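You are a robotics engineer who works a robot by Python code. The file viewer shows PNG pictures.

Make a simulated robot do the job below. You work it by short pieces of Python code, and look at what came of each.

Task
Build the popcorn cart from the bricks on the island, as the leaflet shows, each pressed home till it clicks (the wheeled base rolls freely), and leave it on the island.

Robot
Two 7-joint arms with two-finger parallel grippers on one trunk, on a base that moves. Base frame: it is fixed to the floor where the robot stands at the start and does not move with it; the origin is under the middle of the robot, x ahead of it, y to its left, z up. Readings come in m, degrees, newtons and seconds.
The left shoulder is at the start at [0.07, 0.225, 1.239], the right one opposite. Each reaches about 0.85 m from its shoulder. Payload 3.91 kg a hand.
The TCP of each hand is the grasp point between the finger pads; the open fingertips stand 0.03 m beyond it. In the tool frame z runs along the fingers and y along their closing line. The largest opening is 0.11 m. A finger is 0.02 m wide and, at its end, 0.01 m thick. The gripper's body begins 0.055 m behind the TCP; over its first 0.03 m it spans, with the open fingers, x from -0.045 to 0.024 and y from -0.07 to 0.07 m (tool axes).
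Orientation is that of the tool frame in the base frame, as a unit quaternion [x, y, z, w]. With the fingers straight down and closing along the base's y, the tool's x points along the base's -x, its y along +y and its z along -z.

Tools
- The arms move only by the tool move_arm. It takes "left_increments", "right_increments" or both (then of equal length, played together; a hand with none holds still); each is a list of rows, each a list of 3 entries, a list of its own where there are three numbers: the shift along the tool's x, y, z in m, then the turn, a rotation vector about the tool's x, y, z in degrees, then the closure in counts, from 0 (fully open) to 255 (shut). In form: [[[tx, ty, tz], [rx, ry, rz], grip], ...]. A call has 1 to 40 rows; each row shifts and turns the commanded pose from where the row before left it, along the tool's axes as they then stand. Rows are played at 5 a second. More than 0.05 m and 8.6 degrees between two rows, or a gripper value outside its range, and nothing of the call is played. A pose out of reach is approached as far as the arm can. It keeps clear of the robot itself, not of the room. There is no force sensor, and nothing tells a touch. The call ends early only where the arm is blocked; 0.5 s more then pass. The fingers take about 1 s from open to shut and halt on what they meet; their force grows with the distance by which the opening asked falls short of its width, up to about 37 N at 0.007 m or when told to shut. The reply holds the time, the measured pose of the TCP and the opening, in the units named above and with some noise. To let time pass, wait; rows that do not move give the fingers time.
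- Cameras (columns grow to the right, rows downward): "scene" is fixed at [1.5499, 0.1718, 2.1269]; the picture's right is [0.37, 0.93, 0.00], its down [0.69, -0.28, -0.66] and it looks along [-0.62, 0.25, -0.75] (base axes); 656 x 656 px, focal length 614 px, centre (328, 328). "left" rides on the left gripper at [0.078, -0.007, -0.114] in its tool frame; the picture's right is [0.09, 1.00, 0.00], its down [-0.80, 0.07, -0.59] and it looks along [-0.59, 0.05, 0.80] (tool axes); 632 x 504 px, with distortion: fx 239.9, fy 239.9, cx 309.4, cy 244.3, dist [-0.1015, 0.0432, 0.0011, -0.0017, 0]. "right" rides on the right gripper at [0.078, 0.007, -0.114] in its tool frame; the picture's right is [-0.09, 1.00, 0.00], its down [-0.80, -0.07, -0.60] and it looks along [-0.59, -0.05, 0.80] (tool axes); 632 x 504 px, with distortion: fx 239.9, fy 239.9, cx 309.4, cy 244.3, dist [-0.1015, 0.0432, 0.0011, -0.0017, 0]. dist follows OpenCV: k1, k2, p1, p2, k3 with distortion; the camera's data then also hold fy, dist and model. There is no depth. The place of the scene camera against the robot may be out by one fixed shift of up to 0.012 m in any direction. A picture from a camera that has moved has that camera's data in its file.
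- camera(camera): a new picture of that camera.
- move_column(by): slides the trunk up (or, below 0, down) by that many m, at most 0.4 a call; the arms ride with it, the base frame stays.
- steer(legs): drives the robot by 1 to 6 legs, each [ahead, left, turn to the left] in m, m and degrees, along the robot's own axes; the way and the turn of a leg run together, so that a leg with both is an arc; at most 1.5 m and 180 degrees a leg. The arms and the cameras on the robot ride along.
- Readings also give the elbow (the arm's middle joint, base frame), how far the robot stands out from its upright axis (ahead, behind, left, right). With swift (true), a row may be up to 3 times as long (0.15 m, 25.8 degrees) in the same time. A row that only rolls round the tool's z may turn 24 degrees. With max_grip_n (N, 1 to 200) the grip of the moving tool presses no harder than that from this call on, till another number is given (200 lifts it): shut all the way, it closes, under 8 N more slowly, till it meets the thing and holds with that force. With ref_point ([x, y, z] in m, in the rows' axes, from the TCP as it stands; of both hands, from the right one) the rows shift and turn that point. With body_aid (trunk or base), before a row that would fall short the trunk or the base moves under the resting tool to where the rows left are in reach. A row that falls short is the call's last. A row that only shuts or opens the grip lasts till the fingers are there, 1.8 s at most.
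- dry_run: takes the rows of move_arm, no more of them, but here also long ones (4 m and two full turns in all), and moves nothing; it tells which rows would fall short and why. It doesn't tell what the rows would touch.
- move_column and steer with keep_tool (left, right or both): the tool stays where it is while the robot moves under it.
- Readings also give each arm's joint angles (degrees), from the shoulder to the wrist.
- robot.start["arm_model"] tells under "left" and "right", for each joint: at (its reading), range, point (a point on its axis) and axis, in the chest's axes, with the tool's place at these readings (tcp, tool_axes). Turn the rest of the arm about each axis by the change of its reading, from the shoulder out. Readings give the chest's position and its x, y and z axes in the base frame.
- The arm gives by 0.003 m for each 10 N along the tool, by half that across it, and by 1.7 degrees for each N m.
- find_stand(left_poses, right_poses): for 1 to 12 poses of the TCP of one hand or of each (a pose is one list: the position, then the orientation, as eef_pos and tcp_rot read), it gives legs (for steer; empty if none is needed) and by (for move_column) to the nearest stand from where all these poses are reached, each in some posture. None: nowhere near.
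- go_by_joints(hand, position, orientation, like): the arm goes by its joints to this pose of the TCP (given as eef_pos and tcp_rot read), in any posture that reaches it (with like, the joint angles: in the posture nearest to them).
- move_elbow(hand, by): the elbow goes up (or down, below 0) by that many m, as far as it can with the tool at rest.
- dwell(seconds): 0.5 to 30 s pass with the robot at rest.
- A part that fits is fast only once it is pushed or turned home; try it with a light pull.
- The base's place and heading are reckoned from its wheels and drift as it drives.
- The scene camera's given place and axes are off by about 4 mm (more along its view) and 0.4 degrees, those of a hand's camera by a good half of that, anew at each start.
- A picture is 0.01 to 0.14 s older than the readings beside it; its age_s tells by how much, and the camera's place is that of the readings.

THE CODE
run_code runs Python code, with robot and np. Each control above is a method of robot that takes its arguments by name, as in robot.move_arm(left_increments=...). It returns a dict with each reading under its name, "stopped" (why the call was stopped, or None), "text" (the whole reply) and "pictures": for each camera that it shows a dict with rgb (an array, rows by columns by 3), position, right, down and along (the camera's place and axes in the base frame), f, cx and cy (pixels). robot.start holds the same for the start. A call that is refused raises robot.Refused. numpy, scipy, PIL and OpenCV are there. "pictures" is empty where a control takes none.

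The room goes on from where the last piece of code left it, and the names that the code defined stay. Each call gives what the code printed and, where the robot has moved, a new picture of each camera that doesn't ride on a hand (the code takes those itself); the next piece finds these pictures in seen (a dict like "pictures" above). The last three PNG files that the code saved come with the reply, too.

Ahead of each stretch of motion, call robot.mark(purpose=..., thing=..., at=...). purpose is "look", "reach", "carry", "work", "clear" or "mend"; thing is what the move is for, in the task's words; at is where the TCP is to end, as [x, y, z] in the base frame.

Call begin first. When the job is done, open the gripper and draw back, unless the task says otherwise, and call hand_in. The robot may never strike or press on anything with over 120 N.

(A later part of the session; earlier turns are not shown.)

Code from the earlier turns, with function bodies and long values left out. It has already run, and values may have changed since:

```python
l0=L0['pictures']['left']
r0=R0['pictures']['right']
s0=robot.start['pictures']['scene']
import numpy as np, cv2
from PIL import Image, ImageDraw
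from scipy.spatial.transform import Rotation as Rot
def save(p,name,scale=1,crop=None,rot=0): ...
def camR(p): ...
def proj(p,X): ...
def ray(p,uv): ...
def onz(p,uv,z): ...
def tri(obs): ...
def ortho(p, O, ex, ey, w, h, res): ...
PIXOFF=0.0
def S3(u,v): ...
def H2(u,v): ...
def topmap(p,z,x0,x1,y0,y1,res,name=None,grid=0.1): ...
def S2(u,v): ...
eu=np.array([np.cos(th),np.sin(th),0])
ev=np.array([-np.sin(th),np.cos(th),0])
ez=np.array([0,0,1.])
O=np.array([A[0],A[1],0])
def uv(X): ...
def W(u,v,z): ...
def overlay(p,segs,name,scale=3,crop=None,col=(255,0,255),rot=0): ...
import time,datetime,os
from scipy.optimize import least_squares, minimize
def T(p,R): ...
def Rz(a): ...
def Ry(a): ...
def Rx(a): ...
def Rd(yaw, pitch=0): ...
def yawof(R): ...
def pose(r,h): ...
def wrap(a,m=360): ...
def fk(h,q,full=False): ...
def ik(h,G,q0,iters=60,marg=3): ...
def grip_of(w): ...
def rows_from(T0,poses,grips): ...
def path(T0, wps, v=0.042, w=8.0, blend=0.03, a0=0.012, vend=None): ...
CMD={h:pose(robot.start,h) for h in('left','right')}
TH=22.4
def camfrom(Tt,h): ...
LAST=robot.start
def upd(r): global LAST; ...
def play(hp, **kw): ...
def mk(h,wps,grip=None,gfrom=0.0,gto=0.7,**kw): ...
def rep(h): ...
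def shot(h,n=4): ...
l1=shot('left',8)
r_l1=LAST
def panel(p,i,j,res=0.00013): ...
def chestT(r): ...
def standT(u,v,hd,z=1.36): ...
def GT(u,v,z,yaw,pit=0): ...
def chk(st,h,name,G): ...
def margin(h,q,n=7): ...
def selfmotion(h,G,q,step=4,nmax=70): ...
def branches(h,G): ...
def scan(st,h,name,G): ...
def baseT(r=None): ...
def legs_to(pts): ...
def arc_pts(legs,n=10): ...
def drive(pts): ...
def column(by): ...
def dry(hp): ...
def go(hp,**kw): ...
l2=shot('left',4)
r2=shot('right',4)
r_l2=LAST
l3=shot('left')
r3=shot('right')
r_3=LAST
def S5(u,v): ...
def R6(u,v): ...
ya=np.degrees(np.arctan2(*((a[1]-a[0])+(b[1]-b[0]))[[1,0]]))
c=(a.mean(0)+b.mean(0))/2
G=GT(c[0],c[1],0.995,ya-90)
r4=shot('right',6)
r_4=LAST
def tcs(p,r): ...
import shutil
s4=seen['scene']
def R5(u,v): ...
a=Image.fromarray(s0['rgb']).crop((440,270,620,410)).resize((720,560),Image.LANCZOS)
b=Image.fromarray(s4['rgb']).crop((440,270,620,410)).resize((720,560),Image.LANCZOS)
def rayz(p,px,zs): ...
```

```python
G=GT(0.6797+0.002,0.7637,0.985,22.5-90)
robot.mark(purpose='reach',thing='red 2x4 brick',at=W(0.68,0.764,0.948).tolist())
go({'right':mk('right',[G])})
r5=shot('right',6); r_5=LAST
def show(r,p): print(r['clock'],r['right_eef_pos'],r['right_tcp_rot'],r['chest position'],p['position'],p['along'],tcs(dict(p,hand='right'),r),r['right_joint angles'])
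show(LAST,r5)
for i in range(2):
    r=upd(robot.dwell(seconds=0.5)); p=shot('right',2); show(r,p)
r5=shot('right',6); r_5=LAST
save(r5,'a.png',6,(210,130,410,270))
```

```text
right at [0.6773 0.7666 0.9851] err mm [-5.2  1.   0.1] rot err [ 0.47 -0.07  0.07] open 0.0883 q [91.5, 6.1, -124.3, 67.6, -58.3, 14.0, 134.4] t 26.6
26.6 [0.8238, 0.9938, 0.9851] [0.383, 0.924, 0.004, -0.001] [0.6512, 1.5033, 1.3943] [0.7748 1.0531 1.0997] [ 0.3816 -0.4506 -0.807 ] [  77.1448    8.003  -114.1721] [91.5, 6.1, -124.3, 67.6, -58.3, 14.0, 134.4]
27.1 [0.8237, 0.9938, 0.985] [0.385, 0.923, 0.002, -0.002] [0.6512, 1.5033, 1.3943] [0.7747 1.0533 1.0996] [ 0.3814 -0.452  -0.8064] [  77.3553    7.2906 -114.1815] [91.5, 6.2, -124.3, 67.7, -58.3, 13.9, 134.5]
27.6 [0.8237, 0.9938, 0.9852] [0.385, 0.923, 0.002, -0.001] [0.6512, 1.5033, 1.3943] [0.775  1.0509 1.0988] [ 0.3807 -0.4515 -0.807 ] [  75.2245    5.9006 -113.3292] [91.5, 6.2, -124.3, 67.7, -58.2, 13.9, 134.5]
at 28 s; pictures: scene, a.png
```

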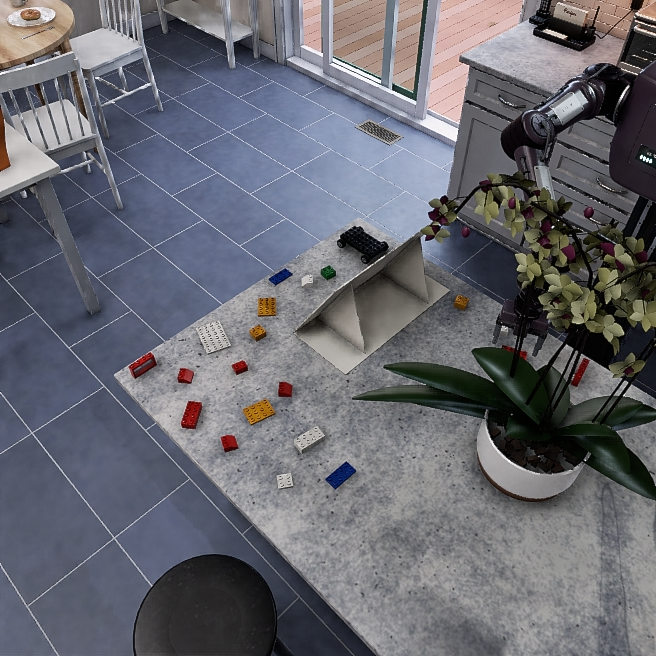

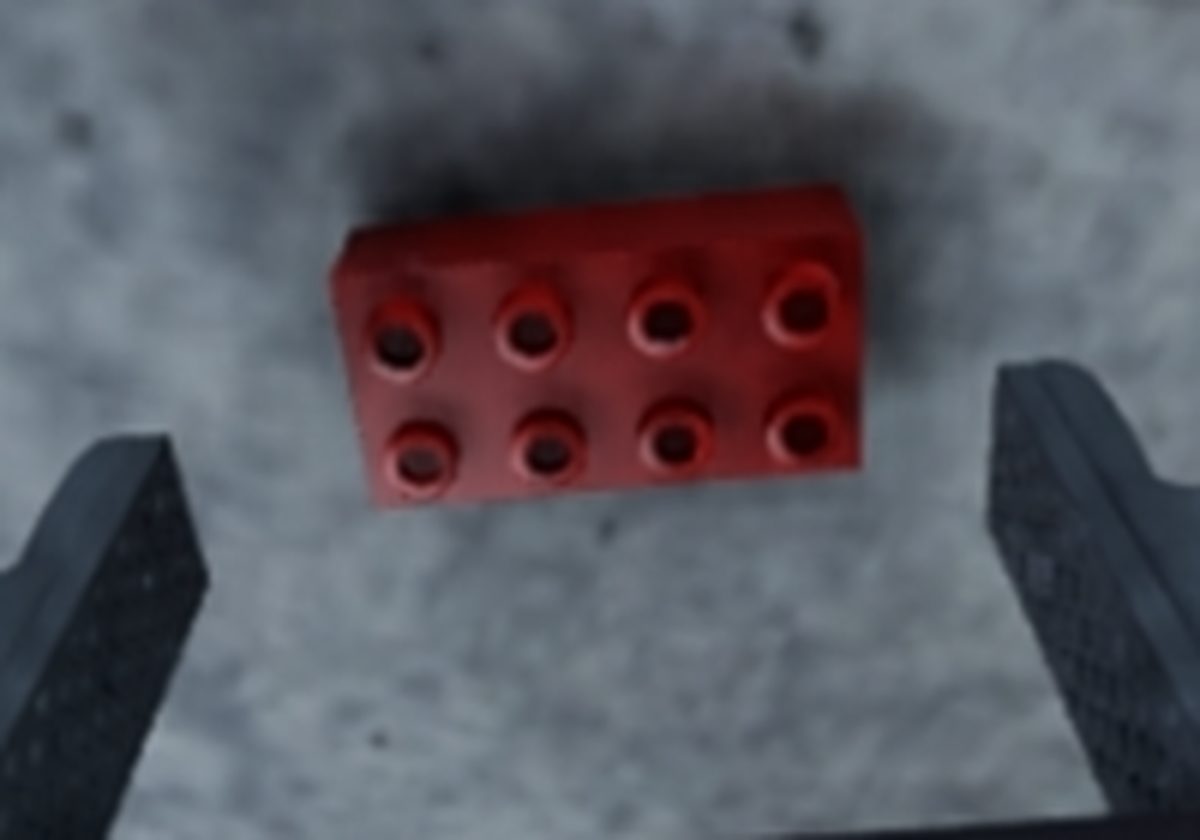

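```python
lib3 = r'''
from scipy import ndimage as ndi, sparse
GEO=dict(P=0.016,gap=0.0002,rs=0.0047,ri=0.003,hs=0.0035,hb=0.0192,hp=0.0064,lip=0.0035)
def box(x0,x1,y0,y1,z0,z1):
    N=np.array([[-1,0,0],[1,0,0],[0,-1,0],[0,1,0],[0,0,-1],[0,0,1.]]); d=np.array([-x0,x1,-y0,y1,-z0,z1])
    V=np.array([[x,y,z] for x in(x0,x1) for y in(y0,y1) for z in(z0,z1)]); return dict(N=N,d=d,V=V)
def part(kind,nx,ny):
    # origin at bottom centre, x along nx studs; a slope falls toward -x
    g=GEO; P=g['P']; a=nx*P/2-g['gap']/2; b=ny*P/2-g['gap']/2
    h={'brick':g['hb'],'plate':g['hp'],'slope':g['hb'],'window':2*g['hb'],'base':g.get('hbase',0.0128)}[kind]
    z0=0
    if kind=='base': z0,h=-h,0
    S=[box(-a,a,-b,b,z0,h)]
    st=[((i-(nx-1)/2)*P,(j-(ny-1)/2)*P,h) for i in range(nx) for j in range(ny)]
    if kind=='slope':
        n=np.array([-(h-g['lip']),0,a]); n/=np.linalg.norm(n)
        S[0]['N']=np.vstack([S[0]['N'],n]); S[0]['d']=np.r_[S[0]['d'],n@np.array([0,0,h])]; st=[s for s in st if s[0]>0]
    if kind=='window':
        w=g.get('wpost',0.006); t=g.get('wtop',0.007); u=g.get('wbot',0.007)
        S=[box(-a,a,-b,b,0,u),box(-a,a,-b,b,h-t,h),box(-a,a,-b,-b+w,u,h-t),box(-a,a,b-w,b,u,h-t)]
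    if kind=='base' and 'wr' in g:
        for sx in(-1,1):
            for sy in(-1,1):
                c=np.array([sx*g['wx'],0,g['wz']]); ang=(np.arange(16)+.5)*np.pi/8
                N=np.array([[np.cos(t),0,np.sin(t)] for t in ang]+[[0,-1,0],[0,1,0]]); y0,y1=sorted([sy*g['wy0'],sy*g['wy1']])
                w=box(c[0]-g['wr'],c[0]+g['wr'],y0,y1,c[2]-g['wr'],c[2]+g['wr']); w['N']=N; w['d']=np.r_[N[:16]@c+g['wr'],-y0,y1]; w['mask']=True; S.append(w)
    return dict(solids=S,studs=np.array(st),h=h,a=a,b=b,kind=kind)
def fingers(w):
    S=[]
    for s in(-1,1):
        y=sorted([s*(w/2-0.0003),s*(w/2+0.0115)]); S.append(box(-0.0108,0.0108,y[0],y[1],-0.06,0.0308))
        y=sorted([s*(w/2-0.0003),s*(w/2+0.021)]); S.append(box(-0.012,0.012,y[0],y[1],-0.06,0.002))
    S.append(box(-0.05,0.026,-0.09,0.09,-0.1,-0.0535))
    for s in S: s['mask']=True
    return dict(solids=S,studs=np.zeros((0,3)))
NC=32
class View:
    def __init__(s,p,roi,ss=3):
        s.p=p; s.ss=ss; x0,y0,x1,y1=[int(v) for v in roi]; H,Wd=p['rgb'].shape[:2]
        x0=max(0,x0); y0=max(0,y0); x1=min(Wd,x1); y1=min(H,y1); s.roi=(x0,y0,x1,y1); s.h,s.w=y1-y0,x1-x0
        gx,gy=np.meshgrid(x0-.5+(np.arange(s.w*ss)+.5)/ss+PIXOFF,y0-.5+(np.arange(s.h*ss)+.5)/ss+PIXOFF)
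        jit=np.random.default_rng(1).uniform(-.5,.5,(2,)+gx.shape)/ss
        q=dict(p); q.update(right=[1,0,0],down=[0,1,0],along=[0,0,1],position=[0,0,0]); s.q=q
        s.D=ray(q,np.stack([(gx+jit[0]).ravel(),(gy+jit[1]).ravel()],1)).reshape(s.h*ss,s.w*ss,3).astype(np.float32)
        s.I=p['rgb'][y0:y1,x0:x1].astype(np.float32)
    def bbox(s,Vc):
        if (Vc[:,2]<0.01).any(): return (slice(0,s.h*s.ss),slice(0,s.w*s.ss))
        uv=proj(s.q,Vc); lo=(uv.min(0)-s.roi[:2]-1.5)*s.ss; hi=(uv.max(0)-s.roi[:2]+2.5)*s.ss
        a,b,c,d=max(0,int(lo[1])),min(s.h*s.ss,int(hi[1])),max(0,int(lo[0])),min(s.w*s.ss,int(hi[0]))
        return (slice(a,b),slice(c,d)) if a<b and c<d else None
    def render(s,items,init=None):
        # items: (part, pose in the camera frame, class base); label 0 is background, 1 is masked
        Z,Lb=(np.full(s.D.shape[:2],9,np.float32),np.zeros(s.D.shape[:2],np.int32)) if init is None else (init[0].copy(),init[1].copy())
        g=GEO
        for pt,M,k0 in items:
            R=M[:3,:3].astype(np.float32); o=(-M[:3,:3].T@M[:3,3])
            for so in pt['solids']:
                bb=s.bbox(so['V']@M[:3,:3].T+M[:3,3])
                if bb is None: continue
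                Nc=(so['N']@M[:3,:3].T).astype(np.float32); num=(so['d']-so['N']@o).astype(np.float32); D=s.D[bb]
                tin=np.zeros(D.shape[:2],np.float32); tout=np.full(D.shape[:2],9,np.float32); f=np.zeros(D.shape[:2],np.int32)
                for k in range(len(num)):
                    den=D@Nc[k]; den[np.abs(den)<1e-9]=1e-9; t=num[k]/den
                    if num[k]<0:
                        t[den>0]=99; m=t>tin; tin[m]=t[m]; f[m]=k
                    else:
                        t[den<0]=99; np.minimum(tout,t,out=tout)
                m=(tin<tout)&(tin<Z[bb])&(tin>0); Z[bb][m]=tin[m]; Lb[bb][m]=1 if so.get('mask') else k0+f[m]
            for c in pt['studs']:
                r=g['rs']; bb=s.bbox((box(-r,r,-r,r,0,g['hs'])['V']+c)@M[:3,:3].T+M[:3,3])
                if bb is None: continue
                d=s.D[bb]@R; oo=(o-c).astype(np.float32)
                A=d[...,0]**2+d[...,1]**2+1e-12; B=oo[0]*d[...,0]+oo[1]*d[...,1]; C=oo[0]**2+oo[1]**2
                tt=(g['hs']-oo[2])/d[...,2]; r2=(oo[0]+tt*d[...,0])**2+(oo[1]+tt*d[...,1])**2
                top=(r2<r*r)&(tt>0); lab=np.full(A.shape,7,np.int32); t=tt.copy()
                ax=np.arctan2(oo[1]+tt*d[...,1],oo[0]+tt*d[...,0])
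                disc=B*B-A*(C-r*r); t1=(-B-np.sqrt(np.maximum(disc,0)))/A; z1=oo[2]+t1*d[...,2]
                side=(~top)&(disc>0)&(z1>=0)&(z1<=g['hs'])&(t1>0)
                az=np.arctan2(oo[1]+t1*d[...,1],oo[0]+t1*d[...,0]); lab[side]=8+(np.floor(az[side]/np.pi*6).astype(int)%12); t[side]=t1[side]
                hole=top&(r2<g['ri']**2); t2=(-B+np.sqrt(np.maximum(B*B-A*(C-g['ri']**2),0)))/A; z2=oo[2]+t2*d[...,2]
                az=np.arctan2(oo[1]+t2*d[...,1],oo[0]+t2*d[...,0]); lab[hole]=np.where(z2[hole]>0,20+(np.floor(az[hole]/np.pi*4).astype(int)%8),28)
                m=(top|side)&(t<Z[bb]); Z[bb][m]=t[m]; Lb[bb][m]=k0+lab[m]
        return Z,Lb
    def filt(s,X,hp=True):
        X=cv2.GaussianBlur(X,(0,0),FIT['psf'],borderType=cv2.BORDER_REPLICATE); return X
    def color(s,Lb,col): return s.filt(cv2.resize(col[Lb],(s.w,s.h),interpolation=cv2.INTER_AREA))
    def cover(s,Lb):
        ks=np.unique(Lb); ks=ks[ks!=1]; idx=np.zeros(Lb.max()+1,int); idx[ks]=np.arange(len(ks))+1
        pix=(np.arange(s.h*s.ss)//s.ss)[:,None]*s.w+(np.arange(s.w*s.ss)//s.ss)[None,:]
        A=np.bincount((pix*(len(ks)+1)+idx[Lb]).ravel(),minlength=s.h*s.w*(len(ks)+1)).reshape(s.h,s.w,-1).astype(np.float32)/s.ss**2
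        return ks,A[...,1:],A[...,0]
FIT=dict(psf=0.7,hp=2.0,pre=0.0)
def gb(X,sg):
    if sg<=0: return X
    if X.ndim==3 and X.shape[2]>64: return np.concatenate([gb(np.ascontiguousarray(X[...,i:i+64]),sg) for i in range(0,X.shape[2],64)],2)
    Y=cv2.GaussianBlur(X,(0,0),sg,borderType=cv2.BORDER_REPLICATE); return Y.reshape(X.shape)
def gn(views,build,x0,step,prior=None,sched=((1.5,5),(1.5,5),(0.7,3),(0.7,3),(0,2),(0,2),(0,2)),verbose=False,static=None):
    # build(x,i) -> items of view i; prior: (mean, sigma)
    x=np.array(x0,float); step=np.array(step,float); n=len(x)
    base=[v.render(static(i)) if static else None for i,v in enumerate(views)]
    for pre,hp in sched:
        Hs=np.zeros((n,n)); gs=np.zeros(n); info=[]
        for i,v in enumerate(views):
            Z,Lb=v.render(build(x,i),base[i]); ks,A,mk_=v.cover(Lb)
            ok=(ndi.maximum_filter(mk_,size=3+2*int(pre>1))<0.01).astype(np.float32)[...,None]
            n1=gb(ok,pre)+1e-6; n2=gb(ok,hp)+1e-6
            def band(X): X=X*ok; return gb(X,pre)/n1-gb(X,hp)/n2
            kmin=getattr(v,'kmin',2); kmax=getattr(v,'kmax',10**6); mine=(ks>=kmin)&(ks<kmax)
            near=ndi.maximum_filter(A[...,mine].sum(2),size=int(5+4*pre))>0; sel=near&(ok[...,0]>0)
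            Ab=band(gb(A,FIT['psf']))[sel]; Y=band(v.I)[sel]; w=np.ones(len(Y),np.float32)
            for it in range(2):
                Aw=Ab*w[:,None]; G=(Aw.T@Ab).astype(float)+np.eye(len(ks))*0.02; c=np.linalg.solve(G,Aw.T@Y); res=Y-Ab@c; e=np.sqrt((res**2).mean(1))
                sc=max(1.0,np.percentile(e,75)*2.0); w=(1/(1+(e/sc)**2)).astype(np.float32)
            col=np.zeros((4000,3),np.float32); col[ks]=c; J=[]
            for k in range(n):
                d=np.zeros(n); d[k]=step[k]*(1+pre)
                a=v.color(v.render(build(x+d,i),base[i])[1],col); b=v.color(v.render(build(x-d,i),base[i])[1],col)
                J.append(band(a-b)[sel]/(2*d[k]))
            J=np.array(J).astype(float); Aw=Ab*w[:,None]; G=(Aw.T@Ab).astype(float)+np.eye(len(ks))*0.02
            for k in range(n): J[k]-=Ab@np.linalg.solve(G,Aw.T@J[k])
            s2=(w[:,None]*res**2).sum()/(3*w.sum())*(25*(1+pre)**2)
            Hs+=np.einsum('kpc,p,lpc->kl',J,w,J)/s2; gs+=np.einsum('kpc,p,pc->k',J,w,res)/s2
            info.append(round(float(1-(res**2).sum()/(Y**2).sum()),3)); v.last=(Lb,ks,A,ok,sel)
        if prior is not None:
            mu,sg=np.array(prior[0],float),np.array(prior[1],float); Hs+=np.diag(1/sg**2); gs+=(mu-x)/sg**2
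        Hs+=np.diag(1/(step*200)**2); dx=np.linalg.solve(Hs,gs)*1.2; x=x+dx*min(1,(8*(1+pre))/np.abs(dx/step).max())
        if verbose: print(pre,np.round(x,3),info)
    return x,np.sqrt(np.diag(np.linalg.inv(Hs))),info
def picture(v,items,scale=6,studs=True):
    V=View(v.p,v.roi,ss=scale); V2=V
    gx,gy=np.meshgrid(V.roi[0]-.5+(np.arange(V.w*scale)+.5)/scale+PIXOFF,V.roi[1]-.5+(np.arange(V.h*scale)+.5)/scale+PIXOFF)
    V.D=ray(V.q,np.stack([gx.ravel(),gy.ravel()],1)).reshape(V.h*scale,V.w*scale,3).astype(np.float32)
    Z,Lb=V.render(items); k=(Lb-2)%NC; L2=Lb.copy(); m=Lb>=2
    L2[m&(k>=8)&(k<20)]=3000; L2[m&(k>=20)]=3001
    e=np.zeros(Lb.shape,bool); e[1:]|=L2[1:]!=L2[:-1]; e[:,1:]|=L2[:,1:]!=L2[:,:-1]
    im=np.array(Image.fromarray(v.I.astype(np.uint8)).resize((V.w*scale,V.h*scale),Image.LANCZOS)).astype(float)
    im=255*(im/255)**0.75; im[e]=im[e]*0.35+np.array([0,255,255])*0.65
    return im.astype(np.uint8)
def roi_of(p,pts,m=9):
    q=proj(p,pts); return (*(q.min(0)-m),*(q.max(0)+m+1))
def corners(pt,M): 
    V=np.concatenate([s['V'] for s in pt['solids']]); V=np.vstack([V,V+[0,0,GEO['hs']]]); return V@M[:3,:3].T+M[:3,3]
def Tcam(p): return T(p['position'],camR(p).T)
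inv=np.linalg.inv
def dT(x): # mm and degrees: x,y,z,yaw,roll,pitch
    x=np.r_[x,np.zeros(6-len(x))]; return T(x[:3]*1e-3,Rz(x[3])@Rx(x[4])@Ry(x[5]))
'''
open('lib3.py','w').write(lib3); exec(lib3)
def meanR(Rs): return Rot.from_matrix(np.array(Rs)).mean().as_matrix()
samp={'left':[(dict(l0,hand='left'),robot.start),(l1,r_l1),(l2,r_l2),(l3,r_3)],'right':[(dict(r0,hand='right'),robot.start),(r2,r_l2),(r3,r_3),(r4,r_4),(r5,r_5)]}
RG={h:meanR([pose(r,h)[:3,:3].T@camR(p).T for p,r in s]) for h,s in samp.items()}
print(RG)
MOUNT={'left':T([0.0775,-0.007,-0.114],RG['left']),'right':T([0.0775,0.007,-0.114],RG['right'])}
def fix(p,r):
    h=p['hand']; p=dict(p)
    if 'raw' not in p: p['raw']=camR(p).T
    p['tool']=T(r[h+'_eef_pos'],p['raw']@RG[h].T); p['open']=r[h+'_opening']; return refresh(p)
def refresh(p):
    C=p['tool']@MOUNT[p['hand']]; p.update(position=C[:3,3],right=C[:3,0],down=C[:3,1],along=C[:3,2]); return p
def look(h,n=4):
    p=fix(shot(h,n),LAST); PICS.append(p); return p
PICS=[]
r5=fix(r5,r_5); r4=fix(r4,r_4); r3=fix(r3,r_3); l3=fix(l3,r_3)
M0=T(W(0.6797,0.7637,0.91),Rz(TH+22.5-90))
v=View(r5,roi_of(r5,corners(part('brick',2,4),M0)))
t0=time.time()
st=lambda i:[(fingers(r5['open']),inv(MOUNT['right']),0)]
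bd=lambda x,i:[(part('brick',2,4),inv(Tcam(r5))@M0@dT(x),2)]
x,sg,info=gn([v],bd,[0,0,0,0],[.15,.15,.3,.3],prior=([0]*4,[10,10,3,10]),verbose=True,static=st); print(sg,time.time()-t0)
v2=View(r5,(210,130,410,270)); Image.fromarray(picture(v2,st(0)+bd(x,0))).save('a.png')
```

```text
{'left': array([[ 0.0881, -0.8012, -0.5919],
       [ 0.9961,  0.0704,  0.0529],
       [-0.0007, -0.5943,  0.8043]]), 'right': array([[-0.0876, -0.8013, -0.5919],
       [ 0.9962, -0.0708, -0.0516],
       [-0.0006, -0.5941,  0.8044]])}
1.5 [-1.045  0.221  2.329 -0.03 ] [0.275]
1.5 [-1.595  0.353  3.666  0.029] [0.304]
0.7 [-1.752  0.084  4.468  0.133] [0.251]
0.7 [-2.219  0.05   5.732  0.253] [0.298]
0 [-2.493 -0.004  6.288  0.319] [0.188]
0 [-2.567 -0.042  6.338  0.226] [0.198]
0 [-2.534 -0.05   6.14   0.189] [0.196]
[0.2314 0.0661 0.504  0.2046] 0.447969913482666
at 28 s; pictures: a.png
```

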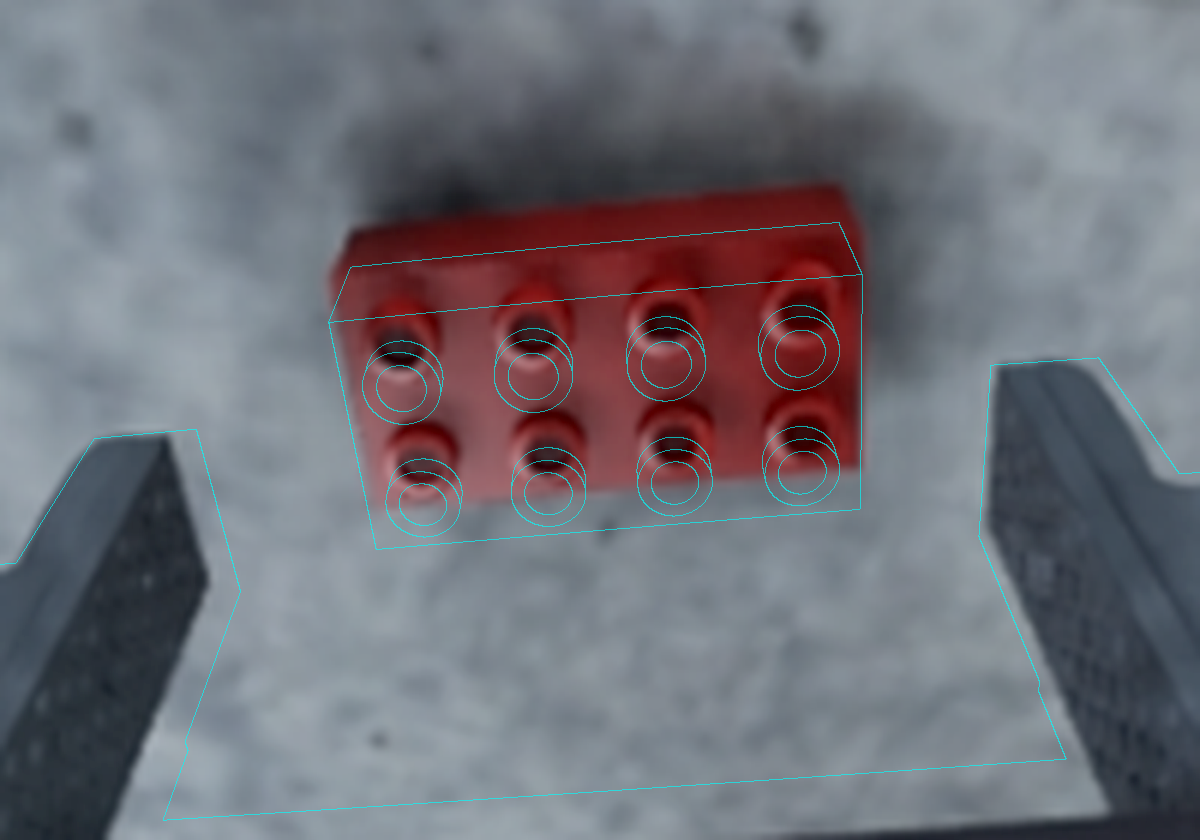

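```python
lib4 = r'''
def score(v,items,base,pre=1.0,hp=5):
    Z,Lb=v.render(items,base); ks,A,mk_=v.cover(Lb)
    if not hasattr(v,'ok0'):
        m=v.cover(base[1])[2] if base is not None else np.zeros((v.h,v.w)); v.ok0=(ndi.maximum_filter(m,size=3)<0.01).astype(np.float32)[...,None]
        v.n1=gb(v.ok0,pre)+1e-6; v.n2=gb(v.ok0,hp)+1e-6; X=v.I*v.ok0; v.Y0=(gb(X,pre)/v.n1-gb(X,hp)/v.n2)[v.ok0[...,0]>0]
    X=gb(A,0.7)*v.ok0; Ab=(gb(X,pre)/v.n1-gb(X,hp)/v.n2)[v.ok0[...,0]>0]
    b=Ab.T@v.Y0; c=np.linalg.solve((Ab.T@Ab).astype(float)+np.eye(len(ks))*0.1,b); return float((c*b).sum()/(v.Y0**2).sum())
def coarse(p,roi,items,static,rx,ry,ryaw=0,st=2.0,syaw=4):
    v=View(p,roi,ss=1); base=v.render(static) if static else None; best=(-1,None)
    ax=lambda r,s: np.arange(-int(r/s),int(r/s)+1)*s
    for a in ax(ryaw,syaw):
        for x in ax(rx,st):
            for y in ax(ry,st):
                s=score(v,items([x,y,0,a]),base)
                if s>best[0]: best=(s,[x,y,0,a])
    return best
def handitems(p): return [(fingers(p['open']),inv(MOUNT[p['hand']]),0)] if 'hand' in p else []
'''
open('lib4.py','w').write(lib4); exec(lib4)
t0=time.time()
pt=part('brick',2,4); roi=roi_of(r5,corners(pt,M0),20)
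s,x0=coarse(r5,roi,lambda x:[(pt,inv(Tcam(r5))@M0@dT(x),2)],handitems(r5),10,10); print(s,x0,time.time()-t0)
v=View(r5,roi_of(r5,corners(pt,M0@dT(x0))))
x,sg,info=gn([v],bd,x0,[.15,.15,.3,.3],prior=([0]*4,[10,10,3,10]),verbose=True,static=st); print(sg,time.time()-t0)
for psf in(0.3,0.5,0.7,0.9,1.1):
    FIT['psf']=psf; print(psf,gn([v],bd,x,[.15,.15,.3,.3],static=st,sched=((0,2),)*3))
FIT['psf']=0.7
G0=dict(GEO)
def bd2(x,i):
    GEO.update(rs=x[4]*1e-3,ri=x[5]*1e-3,hs=x[6]*1e-3,hb=x[7]*1e-3,gap=x[8]*1e-3); return [(part('brick',2,4),inv(Tcam(r5))@M0@dT(x[:4]),2)]
y,sg,info=gn([v],bd2,np.r_[x,4.7,3,3.5,19.2,0.2],[.15,.15,.3,.3,.1,.1,.2,.3,.2],static=st,sched=((0,2),)*8); print(y,sg,info)
Image.fromarray(picture(View(r5,(255,150,365,225)),st(0)+bd2(y,0),10)).save('a.png')
GEO.update(G0)
```

```text
0.43909671108752946 [np.float64(-6.0), np.float64(0.0), 0, np.int64(0)] 0.8905429840087891
1.5 [-6.834  0.599  2.829  0.268] [0.566]
1.5 [-7.123  0.709  3.805  0.155] [0.642]
0.7 [-7.243  0.581  4.379  0.156] [0.579]
0.7 [-7.271  0.537  4.548  0.192] [0.598]
0 [-7.195  0.517  4.504  0.222] [0.566]
0 [-7.214  0.506  4.582  0.222] [0.57]
0 [-7.219  0.504  4.612  0.207] [0.572]
[0.076  0.0343 0.1567 0.0829] 1.3889060020446777
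0.3 (array([-7.2684,  0.49  ,  4.7894,  0.1435]), array([0.0655, 0.0283, 0.1364, 0.0701]), [0.503])
0.5 (array([-7.2848,  0.5043,  4.7948,  0.1658]), array([0.0716, 0.029 , 0.1508, 0.0748]), [0.544])
0.7 (array([-7.2524,  0.511 ,  4.686 ,  0.2051]), array([0.084 , 0.0334, 0.1763, 0.0812]), [0.574])
0.9 (array([-7.236 ,  0.5157,  4.6304,  0.2211]), array([0.0879, 0.0391, 0.1825, 0.0908]), [0.574])
1.1 (array([-7.2931,  0.5408,  4.7082,  0.3168]), array([0.1062, 0.0464, 0.2258, 0.1054]), [0.559])
[-7.7068  0.4679  5.4415  0.233   4.6745  2.7551  3.6757 19.4824  0.9083] [0.0867 0.0331 0.4051 0.0834 0.0535 0.0355 0.1639 0.4389 0.1438] [0.608]
at 28 s; pictures: a.png
```

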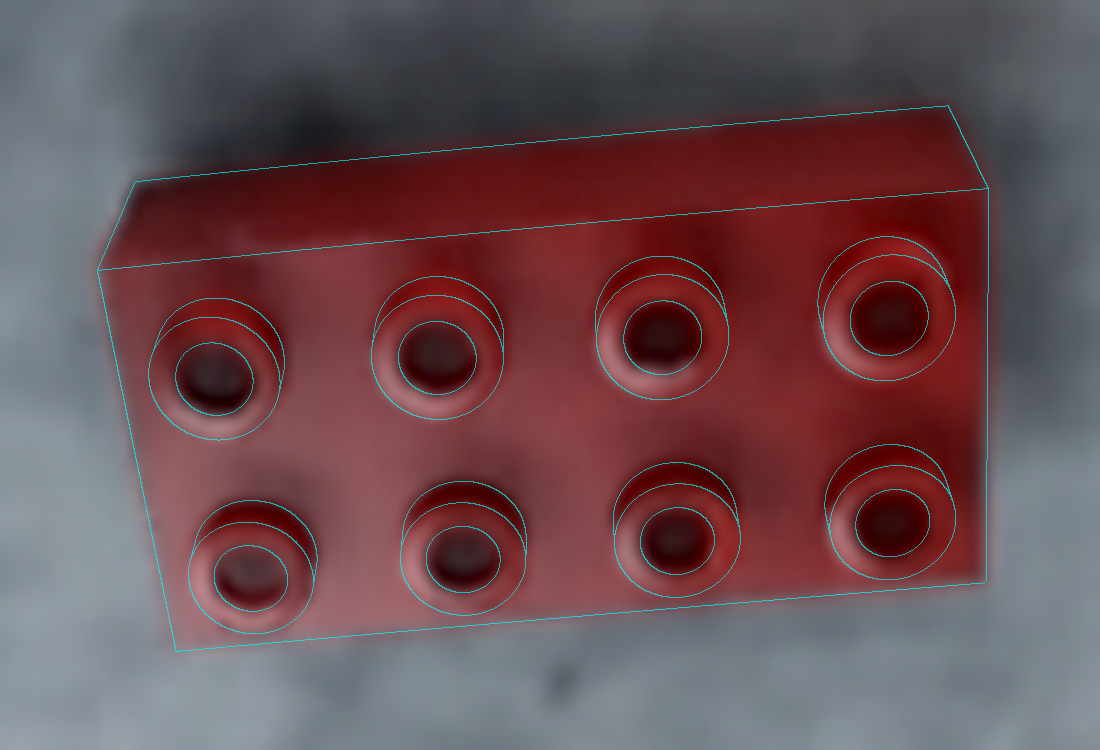

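```python
def freemask(p):
    v=View(p,(0,0,632,504),ss=1); m=v.render(handitems(p))[1]==1; m[262:]=True
    return ~ndi.binary_dilation(m,iterations=7)
def planefit(pa,pb,z0,box_,res=0.0007,excl=()):
    u0,u1,v0,v1=box_; us=np.arange(u0,u1,res); vs=np.arange(v0,v1,res); U,V=np.meshgrid(us,vs)
    def samp(p,z,d=(0,0,0)):
        c,s=np.cos(d[2]),np.sin(d[2]); um,vm=U.mean(),V.mean(); UU=um+c*(U-um)-s*(V-vm)+d[0]; VV=vm+s*(U-um)+c*(V-vm)+d[1]
        X=O+UU.reshape(-1,1)*eu+VV.reshape(-1,1)*ev+z*ez; q=(proj(p,X)-PIXOFF).reshape(*U.shape,2).astype(np.float32)
        if 'gray' not in p: p['gray']=np.log(p['rgb'].astype(np.float32).mean(2)+5); p['fm']=freemask(p).astype(np.float32)
        a=cv2.remap(p['gray'],q[...,0],q[...,1],cv2.INTER_CUBIC); m=cv2.remap(p['fm'],q[...,0],q[...,1],cv2.INTER_NEAREST)
        return gb(a,2.0)-gb(a,8),m
    m=(samp(pa,z0)[1]*samp(pb,z0)[1])>0
    for (a,b,r) in excl: m&=np.hypot(U-a,V-b)>r
    m=ndi.binary_erosion(m,iterations=8)
    def f(x):
        a=samp(pa,z0+x[0]*1e-3)[0][m]; b=samp(pb,z0+x[0]*1e-3,(x[1]*1e-3,x[2]*1e-3,np.radians(x[3])))[0][m]; return a/a.std()-b/b.std()
    def jac(x): return np.stack([(f(x+d)-f(x-d))/(2*d.sum()) for d in np.diag([.5,.3,.3,.2])],1)
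    r=least_squares(f,[0,0,0,0],jac=jac,loss='soft_l1',f_scale=0.5); return r.x,m.sum(),1-(f(r.x)**2).mean()/2
ex=[(0.6054,0.8208,0.04),(0.6943,0.8633,0.05),(0.68,0.765,0.05),(0.8285,0.8363,0.05),(0.47,0.82,0.045)]
for a,b in((r3,r4),(r3,r5),(r4,r5)): print(planefit(a,b,0.913,(0.5,0.85,0.70,0.89),excl=ex))
save(r5,'a.png',12,(215,185,260,245)); save(r5,'b.png',12,(365,178,410,238))
```

```text
(array([ 1.7075, -0.1315,  0.6517,  0.0709]), np.int64(24170), np.float32(0.9805306))
(array([ 1.8295, -0.4599,  1.2466,  0.1555]), np.int64(33732), np.float32(0.34368372))
(array([23.429 , -1.5571, -8.946 ,  0.0244]), np.int64(15082), np.float32(0.7338178))
at 28 s; pictures: a.png, b.png
```

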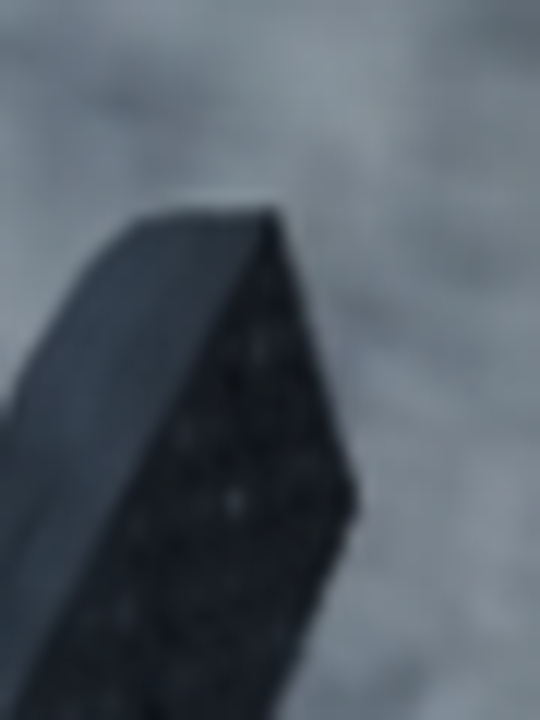

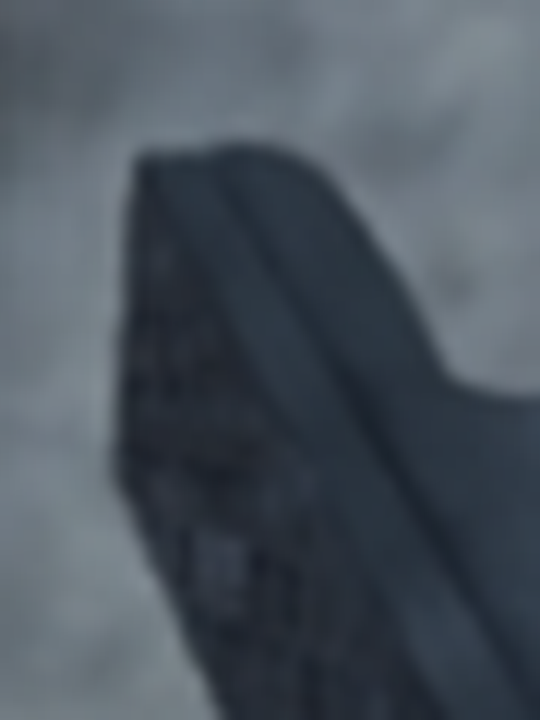

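```python
def toolcam(h,Mt=None):
    Mt=MOUNT[h] if Mt is None else Mt
    d=dict({'left':l0,'right':r0}[h]); d.update(position=Mt[:3,3],right=Mt[:3,0],down=Mt[:3,1],along=Mt[:3,2]); return d
tc=toolcam('right')
obs=np.array([(237.4,201.6),(244.5,226.2),(375.75,190.2),(373.9,217.1)])
print(onz(tc,obs,0.03)*1e3)
def shiftmatch(pa,pb,box_,d0):
    x0,y0,x1,y1=box_; gx,gy=np.meshgrid(np.arange(x0,x1,0.5),np.arange(y0,y1,0.5))
    def g(p,dx,dy):
        I=p['rgb'].astype(np.float32).mean(2); a=ndi.map_coordinates(I,[gy+dy,gx+dx],order=3); lo,hi=np.percentile(a,[15,75]); return np.clip((a-lo)/(hi-lo),0.2,0.8)
    A=g(pa,0,0); r=minimize(lambda d:((A-g(pb,*d))**2).mean(),d0,method='Nelder-Mead',options=dict(initial_simplex=np.array([d0,np.add(d0,[1,0]),np.add(d0,[0,1])]),xatol=0.01)); return r.x,r.fun
for k,(c,d0) in enumerate(zip(obs,[(-16,1),(-15,1),(17,-1),(15,-1)])):
    d,f=shiftmatch(r5,r3,(c[0]-5,c[1]-5,c[0]+5,c[1]+5),d0); X=onz(tc,[c,c+d],0.03)*1e3; print(k,d,f,X[1]-X[0],'expected',(r3['open']-r5['open'])/2*1e3)
print(r3['open'],r5['open'])
save(l3,'a.png',12,(200,180,245,240)); save(l3,'b.png',12,(370,190,415,250))
```

```text
[[ 11.0081 -46.8681  30.    ]
 [ -8.4275 -46.7998  30.    ]
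 [ 11.1743  44.4125  30.    ]
 [ -8.9724  44.4931  30.    ]]
0 [-15.4047   1.5154] 0.00015494705534921429 [ -0.0532 -10.719    0.    ] expected 10.849999999999998
1 [-14.8968   1.183 ] 0.0006038099495901671 [  0.0293 -11.0009   0.    ] expected 10.849999999999998
2 [16.4331 -1.2605] 0.04421203110159283 [ 0.1049 10.7322  0.    ] expected 10.849999999999998
3 [15.7107 -1.7801] 0.0005283137560006325 [ 0.5571 10.9551  0.    ] expected 10.849999999999998
0.11 0.0883
at 28 s; pictures: a.png, b.png
```

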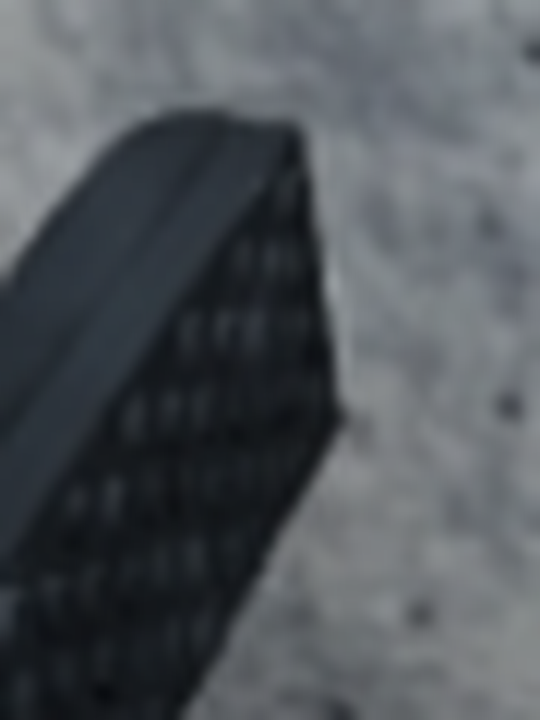

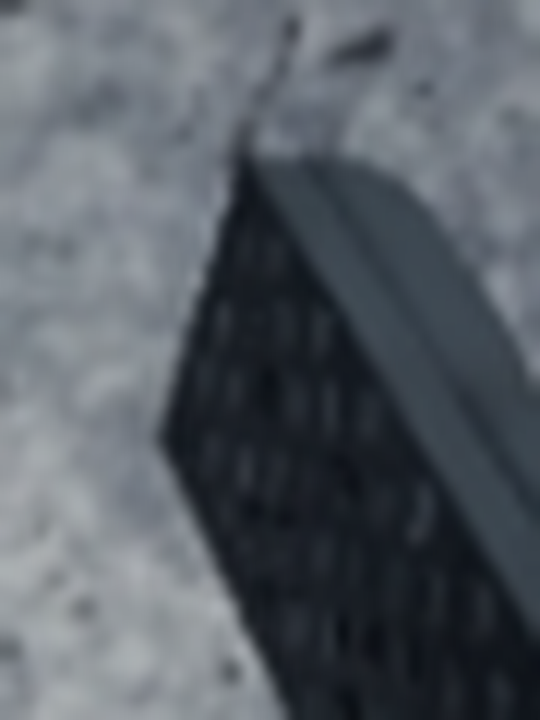

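```python
tl=toolcam('left'); obsl=np.array([(224.3,189.7),(228.25,214.5),(389.75,202.4),(382.7,226.2)]); X=onz(tl,obsl,0.03)*1e3; print(X, (X[2:,1].mean()-X[:2,1].mean()))
MOUNT['right'][:3,3]=[0.0763,0.0082,-0.114]
ZT=0.9147
lib5 = r'''
GEO.update(rs=0.0047,ri=0.0028,hs=0.0036,gap=0.0005); FIT['psf']=0.75
_f0=fingers
def fingers(w):
    S=[]; w=w+0.003
    for s in(-1,1):
        y=sorted([s*(w/2-0.0002),s*(w/2+0.0115)]); S.append(box(-0.0104,0.0108,y[0],y[1],-0.06,0.0303))
        y=sorted([s*(w/2-0.0002),s*(w/2+0.021)]); S.append(box(-0.0104,0.013,y[0],y[1],-0.06,0.002))
    S.append(box(-0.05,0.024,-0.09,0.09,-0.1,-0.0545))
    for s in S: s['mask']=True
    return dict(solids=S,studs=np.zeros((0,3)))
def sync(h,p=None):
    CMD[h]=(p['tool'] if p is not None else pose(LAST,h)).copy()
def yawM(M): return np.degrees(np.arctan2(M[1,0],M[0,0]))
def desc(M): return '%s yaw %.2f'%(uv(M[:3,3])[0],wrap(yawM(M)-TH))
def fit_loose(p,pt,M0,r=8,ryaw=8,zs=1.5,name=None,scale=6):
    Ci=inv(Tcam(p)); bd=lambda x,i=0:[(pt,Ci@M0@dT(x),2)]; st=lambda i:handitems(p); x0=[0,0,0,0]
    if r>0: s,x0=coarse(p,roi_of(p,corners(pt,M0),10+1.3*r),bd,handitems(p),r,r,ryaw)
    v=View(p,roi_of(p,corners(pt,M0@dT(x0))))
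    x,sg,info=gn([v],bd,x0,[.15,.15,.3,.3],prior=([0]*4,[30,30,zs,30]),static=st)
    M=M0@dT(x); print('fit',desc(M),'dx',np.round(x,2),'sg',np.round(sg,2),info)
    if name: Image.fromarray(picture(View(p,roi_of(p,corners(pt,M),14)),st(0)+bd(x),scale)).save(name)
    return M
def graspT(M,off,tip,dx=0):
    # tool pose: yaw = part yaw + off; fingertips 'tip' above the part's bottom
    R=Rd(yawM(M)+off); return T(M[:3,3]+ez*(tip+0.03)+R[:,0]*dx,R)
def raised(G,dz): G=G.copy(); G[2,3]+=dz; return G
def shut(h,g=255,**kw):
    r=play({h:([CMD[h].copy()],[g])},**kw); return r
'''
open('lib5.py','w').write(lib5); exec(lib5)
refresh(r5)
pt=part('brick',2,4)
Mb=fit_loose(r5,pt,T(W(0.6797,0.7637,ZT),Rz(TH+22.5-90))@dT([-6,1.5,0]),r=4,ryaw=0)
sync('right',r5)
G=graspT(Mb,0,0.008); print(desc(G))
robot.mark(purpose='reach',thing='red 2x4 brick',at=G[:3,3].tolist())
go({'right':mk('right',[raised(G,0.018),G],blend=0.01,a0=0.008)})
pa=look('right'); Ma=fit_loose(pa,pt,Mb,r=2,ryaw=0); print('in tool',(inv(pa['tool'])@Ma)[:3,3]*1e3)
```

```text
[[ 10.5432 -56.2723  30.    ]
 [ -7.8556 -55.5963  30.    ]
 [ 11.0637  53.0874  30.    ]
 [ -7.8468  53.2536  30.    ]] 109.10485202512189
fit [0.6788 0.7702 0.9152] yaw -67.22 dx [-0.29  0.17  0.53  0.28] sg [0.08 0.03 0.18 0.09] [0.605]
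[0.6788 0.7702 0.9532] yaw 112.78
right at [0.6806 0.7687 0.9522] err mm [ 2.2 -0.7 -1. ] rot err [-0.08  0.41  0.04] open 0.0883 q [87.4, 4.3, -125.4, 64.3, -56.4, 12.0, 133.5] t 28.9
fit [0.6796 0.7679 0.9151] yaw -67.10 dx [ 2.4  -0.15 -0.11  0.12] sg [0.07 0.03 0.13 0.07] [0.604]
in tool [-0.4414 -1.0196 37.0886]
at 29 s; pictures: scene
```

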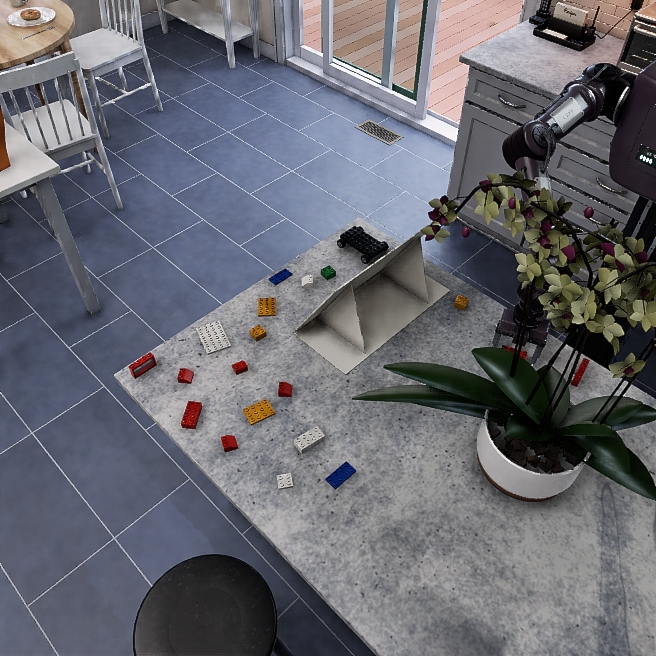

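```python
ex=[(0.6054,0.8208,0.045),(0.68,0.762,0.05),(0.8285,0.8363,0.06),(0.47,0.82,0.05)]
print(planefit(r5,pa,ZT,(0.60,0.78,0.73,0.89),excl=ex))
r4=refresh(r4); print(planefit(r4,r5,ZT,(0.60,0.78,0.80,0.89),excl=ex)); print(planefit(r4,pa,ZT,(0.60,0.78,0.80,0.89),excl=ex))
raw=robot.camera(camera='right')['pictures']['right']; print(tcs(dict(raw,hand='right'),LAST), raw['along'])
for p in(r4,r5,pa): print(p['tool'][:3,2],yawof(p['tool'][:3,:3])-TH)
print(LAST['text'])
for r in(r_3,r_4,r_5,LAST):
    E=chestT(r)@fk('right',r['right_joint angles']); print((E[:3,3]-r['right_eef_pos'])*1e3, E[:3,2],pose(r,'right')[:3,2])
save(pa,'a.png',4,(180,100,440,280))
```

```text
(array([-10.2095,   0.9708,  -2.9573,   0.033 ]), np.int64(17433), np.float32(0.91933846))
(array([21.8799, -2.343 , -9.3583,  0.1664]), np.int64(14781), np.float32(0.801231))
(array([ 9.8154, -0.8524, -5.809 ,  0.3292]), np.int64(13868), np.float32(0.734063))
[  78.7773    7.6841 -114.832 ] [ 0.3792 -0.4555 -0.8055]
[-0.0012  0.0042 -1.    ] -67.55423285942926
[ 0.0005  0.0062 -1.    ] -67.62589580263091
[-0.006  -0.0028 -1.    ] -67.14186509174954
clock: 28.9
left_eef_pos: [1.2021, 1.3642, 1.2602]
left_tcp_rot: [0.542, 0.841, -0.002, 0.0]
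left_opening: 0.1104
left_joint angles: [8.5, 128.4, -10.4, 115.8, -71.2, 33.8, 115.0]
left_elbow: [1.0943, 1.6426, 1.5776]
right_eef_pos: [0.8261, 0.997, 0.9522]
right_tcp_rot: [0.381, 0.925, -0.002, -0.003]
right_opening: 0.0883
right_joint angles: [87.4, 4.3, -125.4, 64.3, -56.4, 12.0, 133.5]
right_elbow: [0.5863, 1.076, 1.3682]
right joints allow a turn about the tool's z of: [60.0, -320.0]
trunk travel left (down, up): [-0.889, 0.051]
robot x, y, heading: [0.6456, 1.5088, -65.7]
stands out: [0.587, 0.265, 0.54, 0.309]
chest position: [0.6512, 1.5034, 1.3943]
chest axes: [[0.4121, -0.9111, -0.0038], [0.9111, 0.4121, -0.0019], [0.0033, -0.0027, 1.0]]
[-3.5105  1.289   0.9044] [-0.0002  0.0022 -1.    ] [-0.0028  0.0049 -1.    ]
[-2.3229  2.09    2.2262] [ 0.001   0.0048 -1.    ] [-0.0003  0.0045 -1.    ]
[-0.3936  0.2683  1.927 ] [ 0.0028  0.0044 -1.    ] [-0.0003  0.0045 -1.    ]
[-2.3241  2.7107  2.4017] [-0.0039 -0.0024 -1.    ] [-0.0071 -0.0014 -1.    ]
at 29 s; pictures: a.png
```

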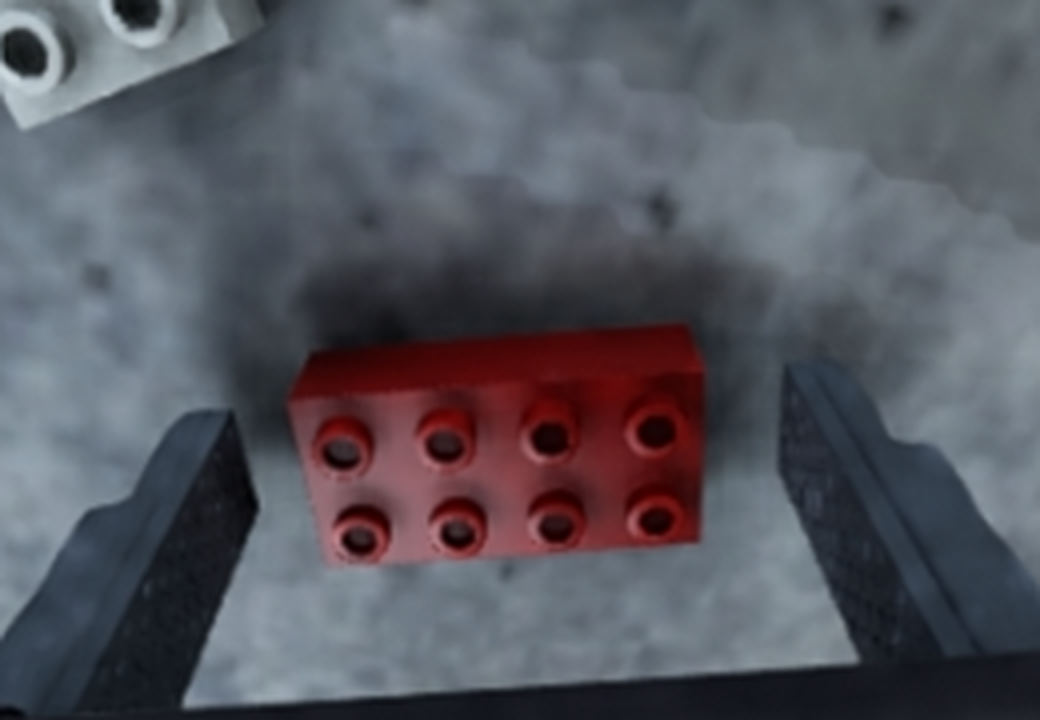

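```python
def shiftfit(pa,pb,z0,box_,res=0.0005,excl=()):
    u0,u1,v0,v1=box_; U,V=np.meshgrid(np.arange(u0,u1,res),np.arange(v0,v1,res))
    def samp(p,d=(0,0)):
        X=O+(U.reshape(-1,1)+d[0])*eu+(V.reshape(-1,1)+d[1])*ev+z0*ez; q=(proj(p,X)-PIXOFF).reshape(*U.shape,2).astype(np.float32)
        p['gray']=np.log(p['rgb'].astype(np.float32).mean(2)+5)
        if 'fm' not in p: p['fm']=freemask(p).astype(np.float32)
        a=cv2.remap(p['gray'],q[...,0],q[...,1],cv2.INTER_CUBIC); return gb(a,2.0)-gb(a,6),cv2.remap(p['fm'],q[...,0],q[...,1],cv2.INTER_NEAREST)
    a,m1=samp(pa); m=(m1*samp(pb)[1])>0
    for (x,y,r) in excl: m&=np.hypot(U-x,V-y)>r
    m=ndi.binary_erosion(m,iterations=10); a=a[m]/a[m].std()
    def f(d): b=samp(pb,d*1e-3)[0][m]; return -(a*b).mean()/b.std()
    r=minimize(f,[0,0],method='Nelder-Mead',options=dict(initial_simplex=[[0,0],[1,0],[0,1]],xatol=0.02)); return r.x.round(2),round(-r.fun,2),m.sum()
r3=refresh(r3)
ex2=ex+[(0.6943,0.8633,0.045)]
print('r3-r4',shiftfit(r3,r4,ZT,(0.60,0.78,0.79,0.88),excl=ex2))
print('r4-r5',shiftfit(r4,r5,ZT,(0.60,0.78,0.79,0.88),excl=ex)); print('r4-pa',shiftfit(r4,pa,ZT,(0.60,0.78,0.79,0.88),excl=ex)); print('r5-pa',shiftfit(r5,pa,ZT,(0.60,0.78,0.79,0.88),excl=ex))
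for r in(r_3,r_4,r_5,LAST):
    E=chestT(r)@fk('right',r['right_joint angles']); d=(E[:3,3]-r['right_eef_pos'])*1e3; print(d@eu,d@ev,d[2],(chestT(r)@np.r_[fk('right',r['right_joint angles'],True)[1][3],1])[:3]-r['right_elbow'])
```

```text
r3-r4 (array([-0.4 ,  0.28]), np.float64(0.91), np.int64(9284))
r4-r5 (array([-0.24,  0.71]), np.float64(0.65), np.int64(27690))
r4-pa (array([ 0.19, -0.94]), np.float64(0.89), np.int64(26091))
r5-pa (array([ 0.62, -2.55]), np.float64(0.94), np.int64(30445))
-2.754400233693714 2.529496102028269 0.9043637234928958 [ 0.     -0.0015 -0.0008]
-1.3512016209288211 2.817545707756902 2.226236904059431 [ 0.0017 -0.0014 -0.0013]
-0.261648087969786 0.3979874734695517 1.926997440765299 [ 0.001  -0.0031 -0.0002]
-1.115789366794921 3.3918622363112676 2.4016885346057615 [ 0.0031 -0.0026  0.0006]
at 29 s; pictures: none, as the robot has not moved
```

```python
robot.mark(purpose='reach',thing='red 2x4 brick',at=CMD['right'][:3,3].tolist())
shut('right'); rep('right')
pb=look('right'); Mc=fit_loose(pb,pt,Ma,r=2,ryaw=0,name='a.png'); HB=inv(pb['tool'])@Mc; print('in tool',HB[:3,3]*1e3)
# where the base stands
b=uv(onz(s0,[S3(752,79),S3(719,108),S3(812,170),S3(858,135)],ZT+0.03)); print(b,b.mean(0))
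b=uv(onz(l0,[H2(1148,258),H2(1090,435),H2(1213,405)],ZT+0.03)); print(b)
save(l0,'b.png',7,(510,90,632,230)); save(s0,'c.png',12,(330,215,400,275))
```

```text
right at [0.6804 0.769  0.9541] err mm [ 1.8 -0.5  0.9] rot err [-0.17  0.19  0.15] open 0.0625 q [87.4, 4.4, -125.3, 64.3, -56.4, 11.8, 133.5] t 30.2
fit [0.68   0.7695 0.9161] yaw -66.93 dx [-1.39  0.97  1.03  0.17] sg [0.08 0.03 0.14 0.08] [0.533]
in tool [ 0.6142  0.0569 37.9574]
[[0.0385 0.8001 0.9447]
 [0.047  0.7445 0.9447]
 [0.1739 0.7432 0.9447]
 [0.1705 0.8126 0.9447]] [0.1075 0.7751 0.9447]
[[0.0377 0.7345 0.9447]
 [0.1626 0.739  0.9447]
 [0.1601 0.8108 0.9447]]
at 30 s; pictures: scene, a.png, b.png, c.png
```

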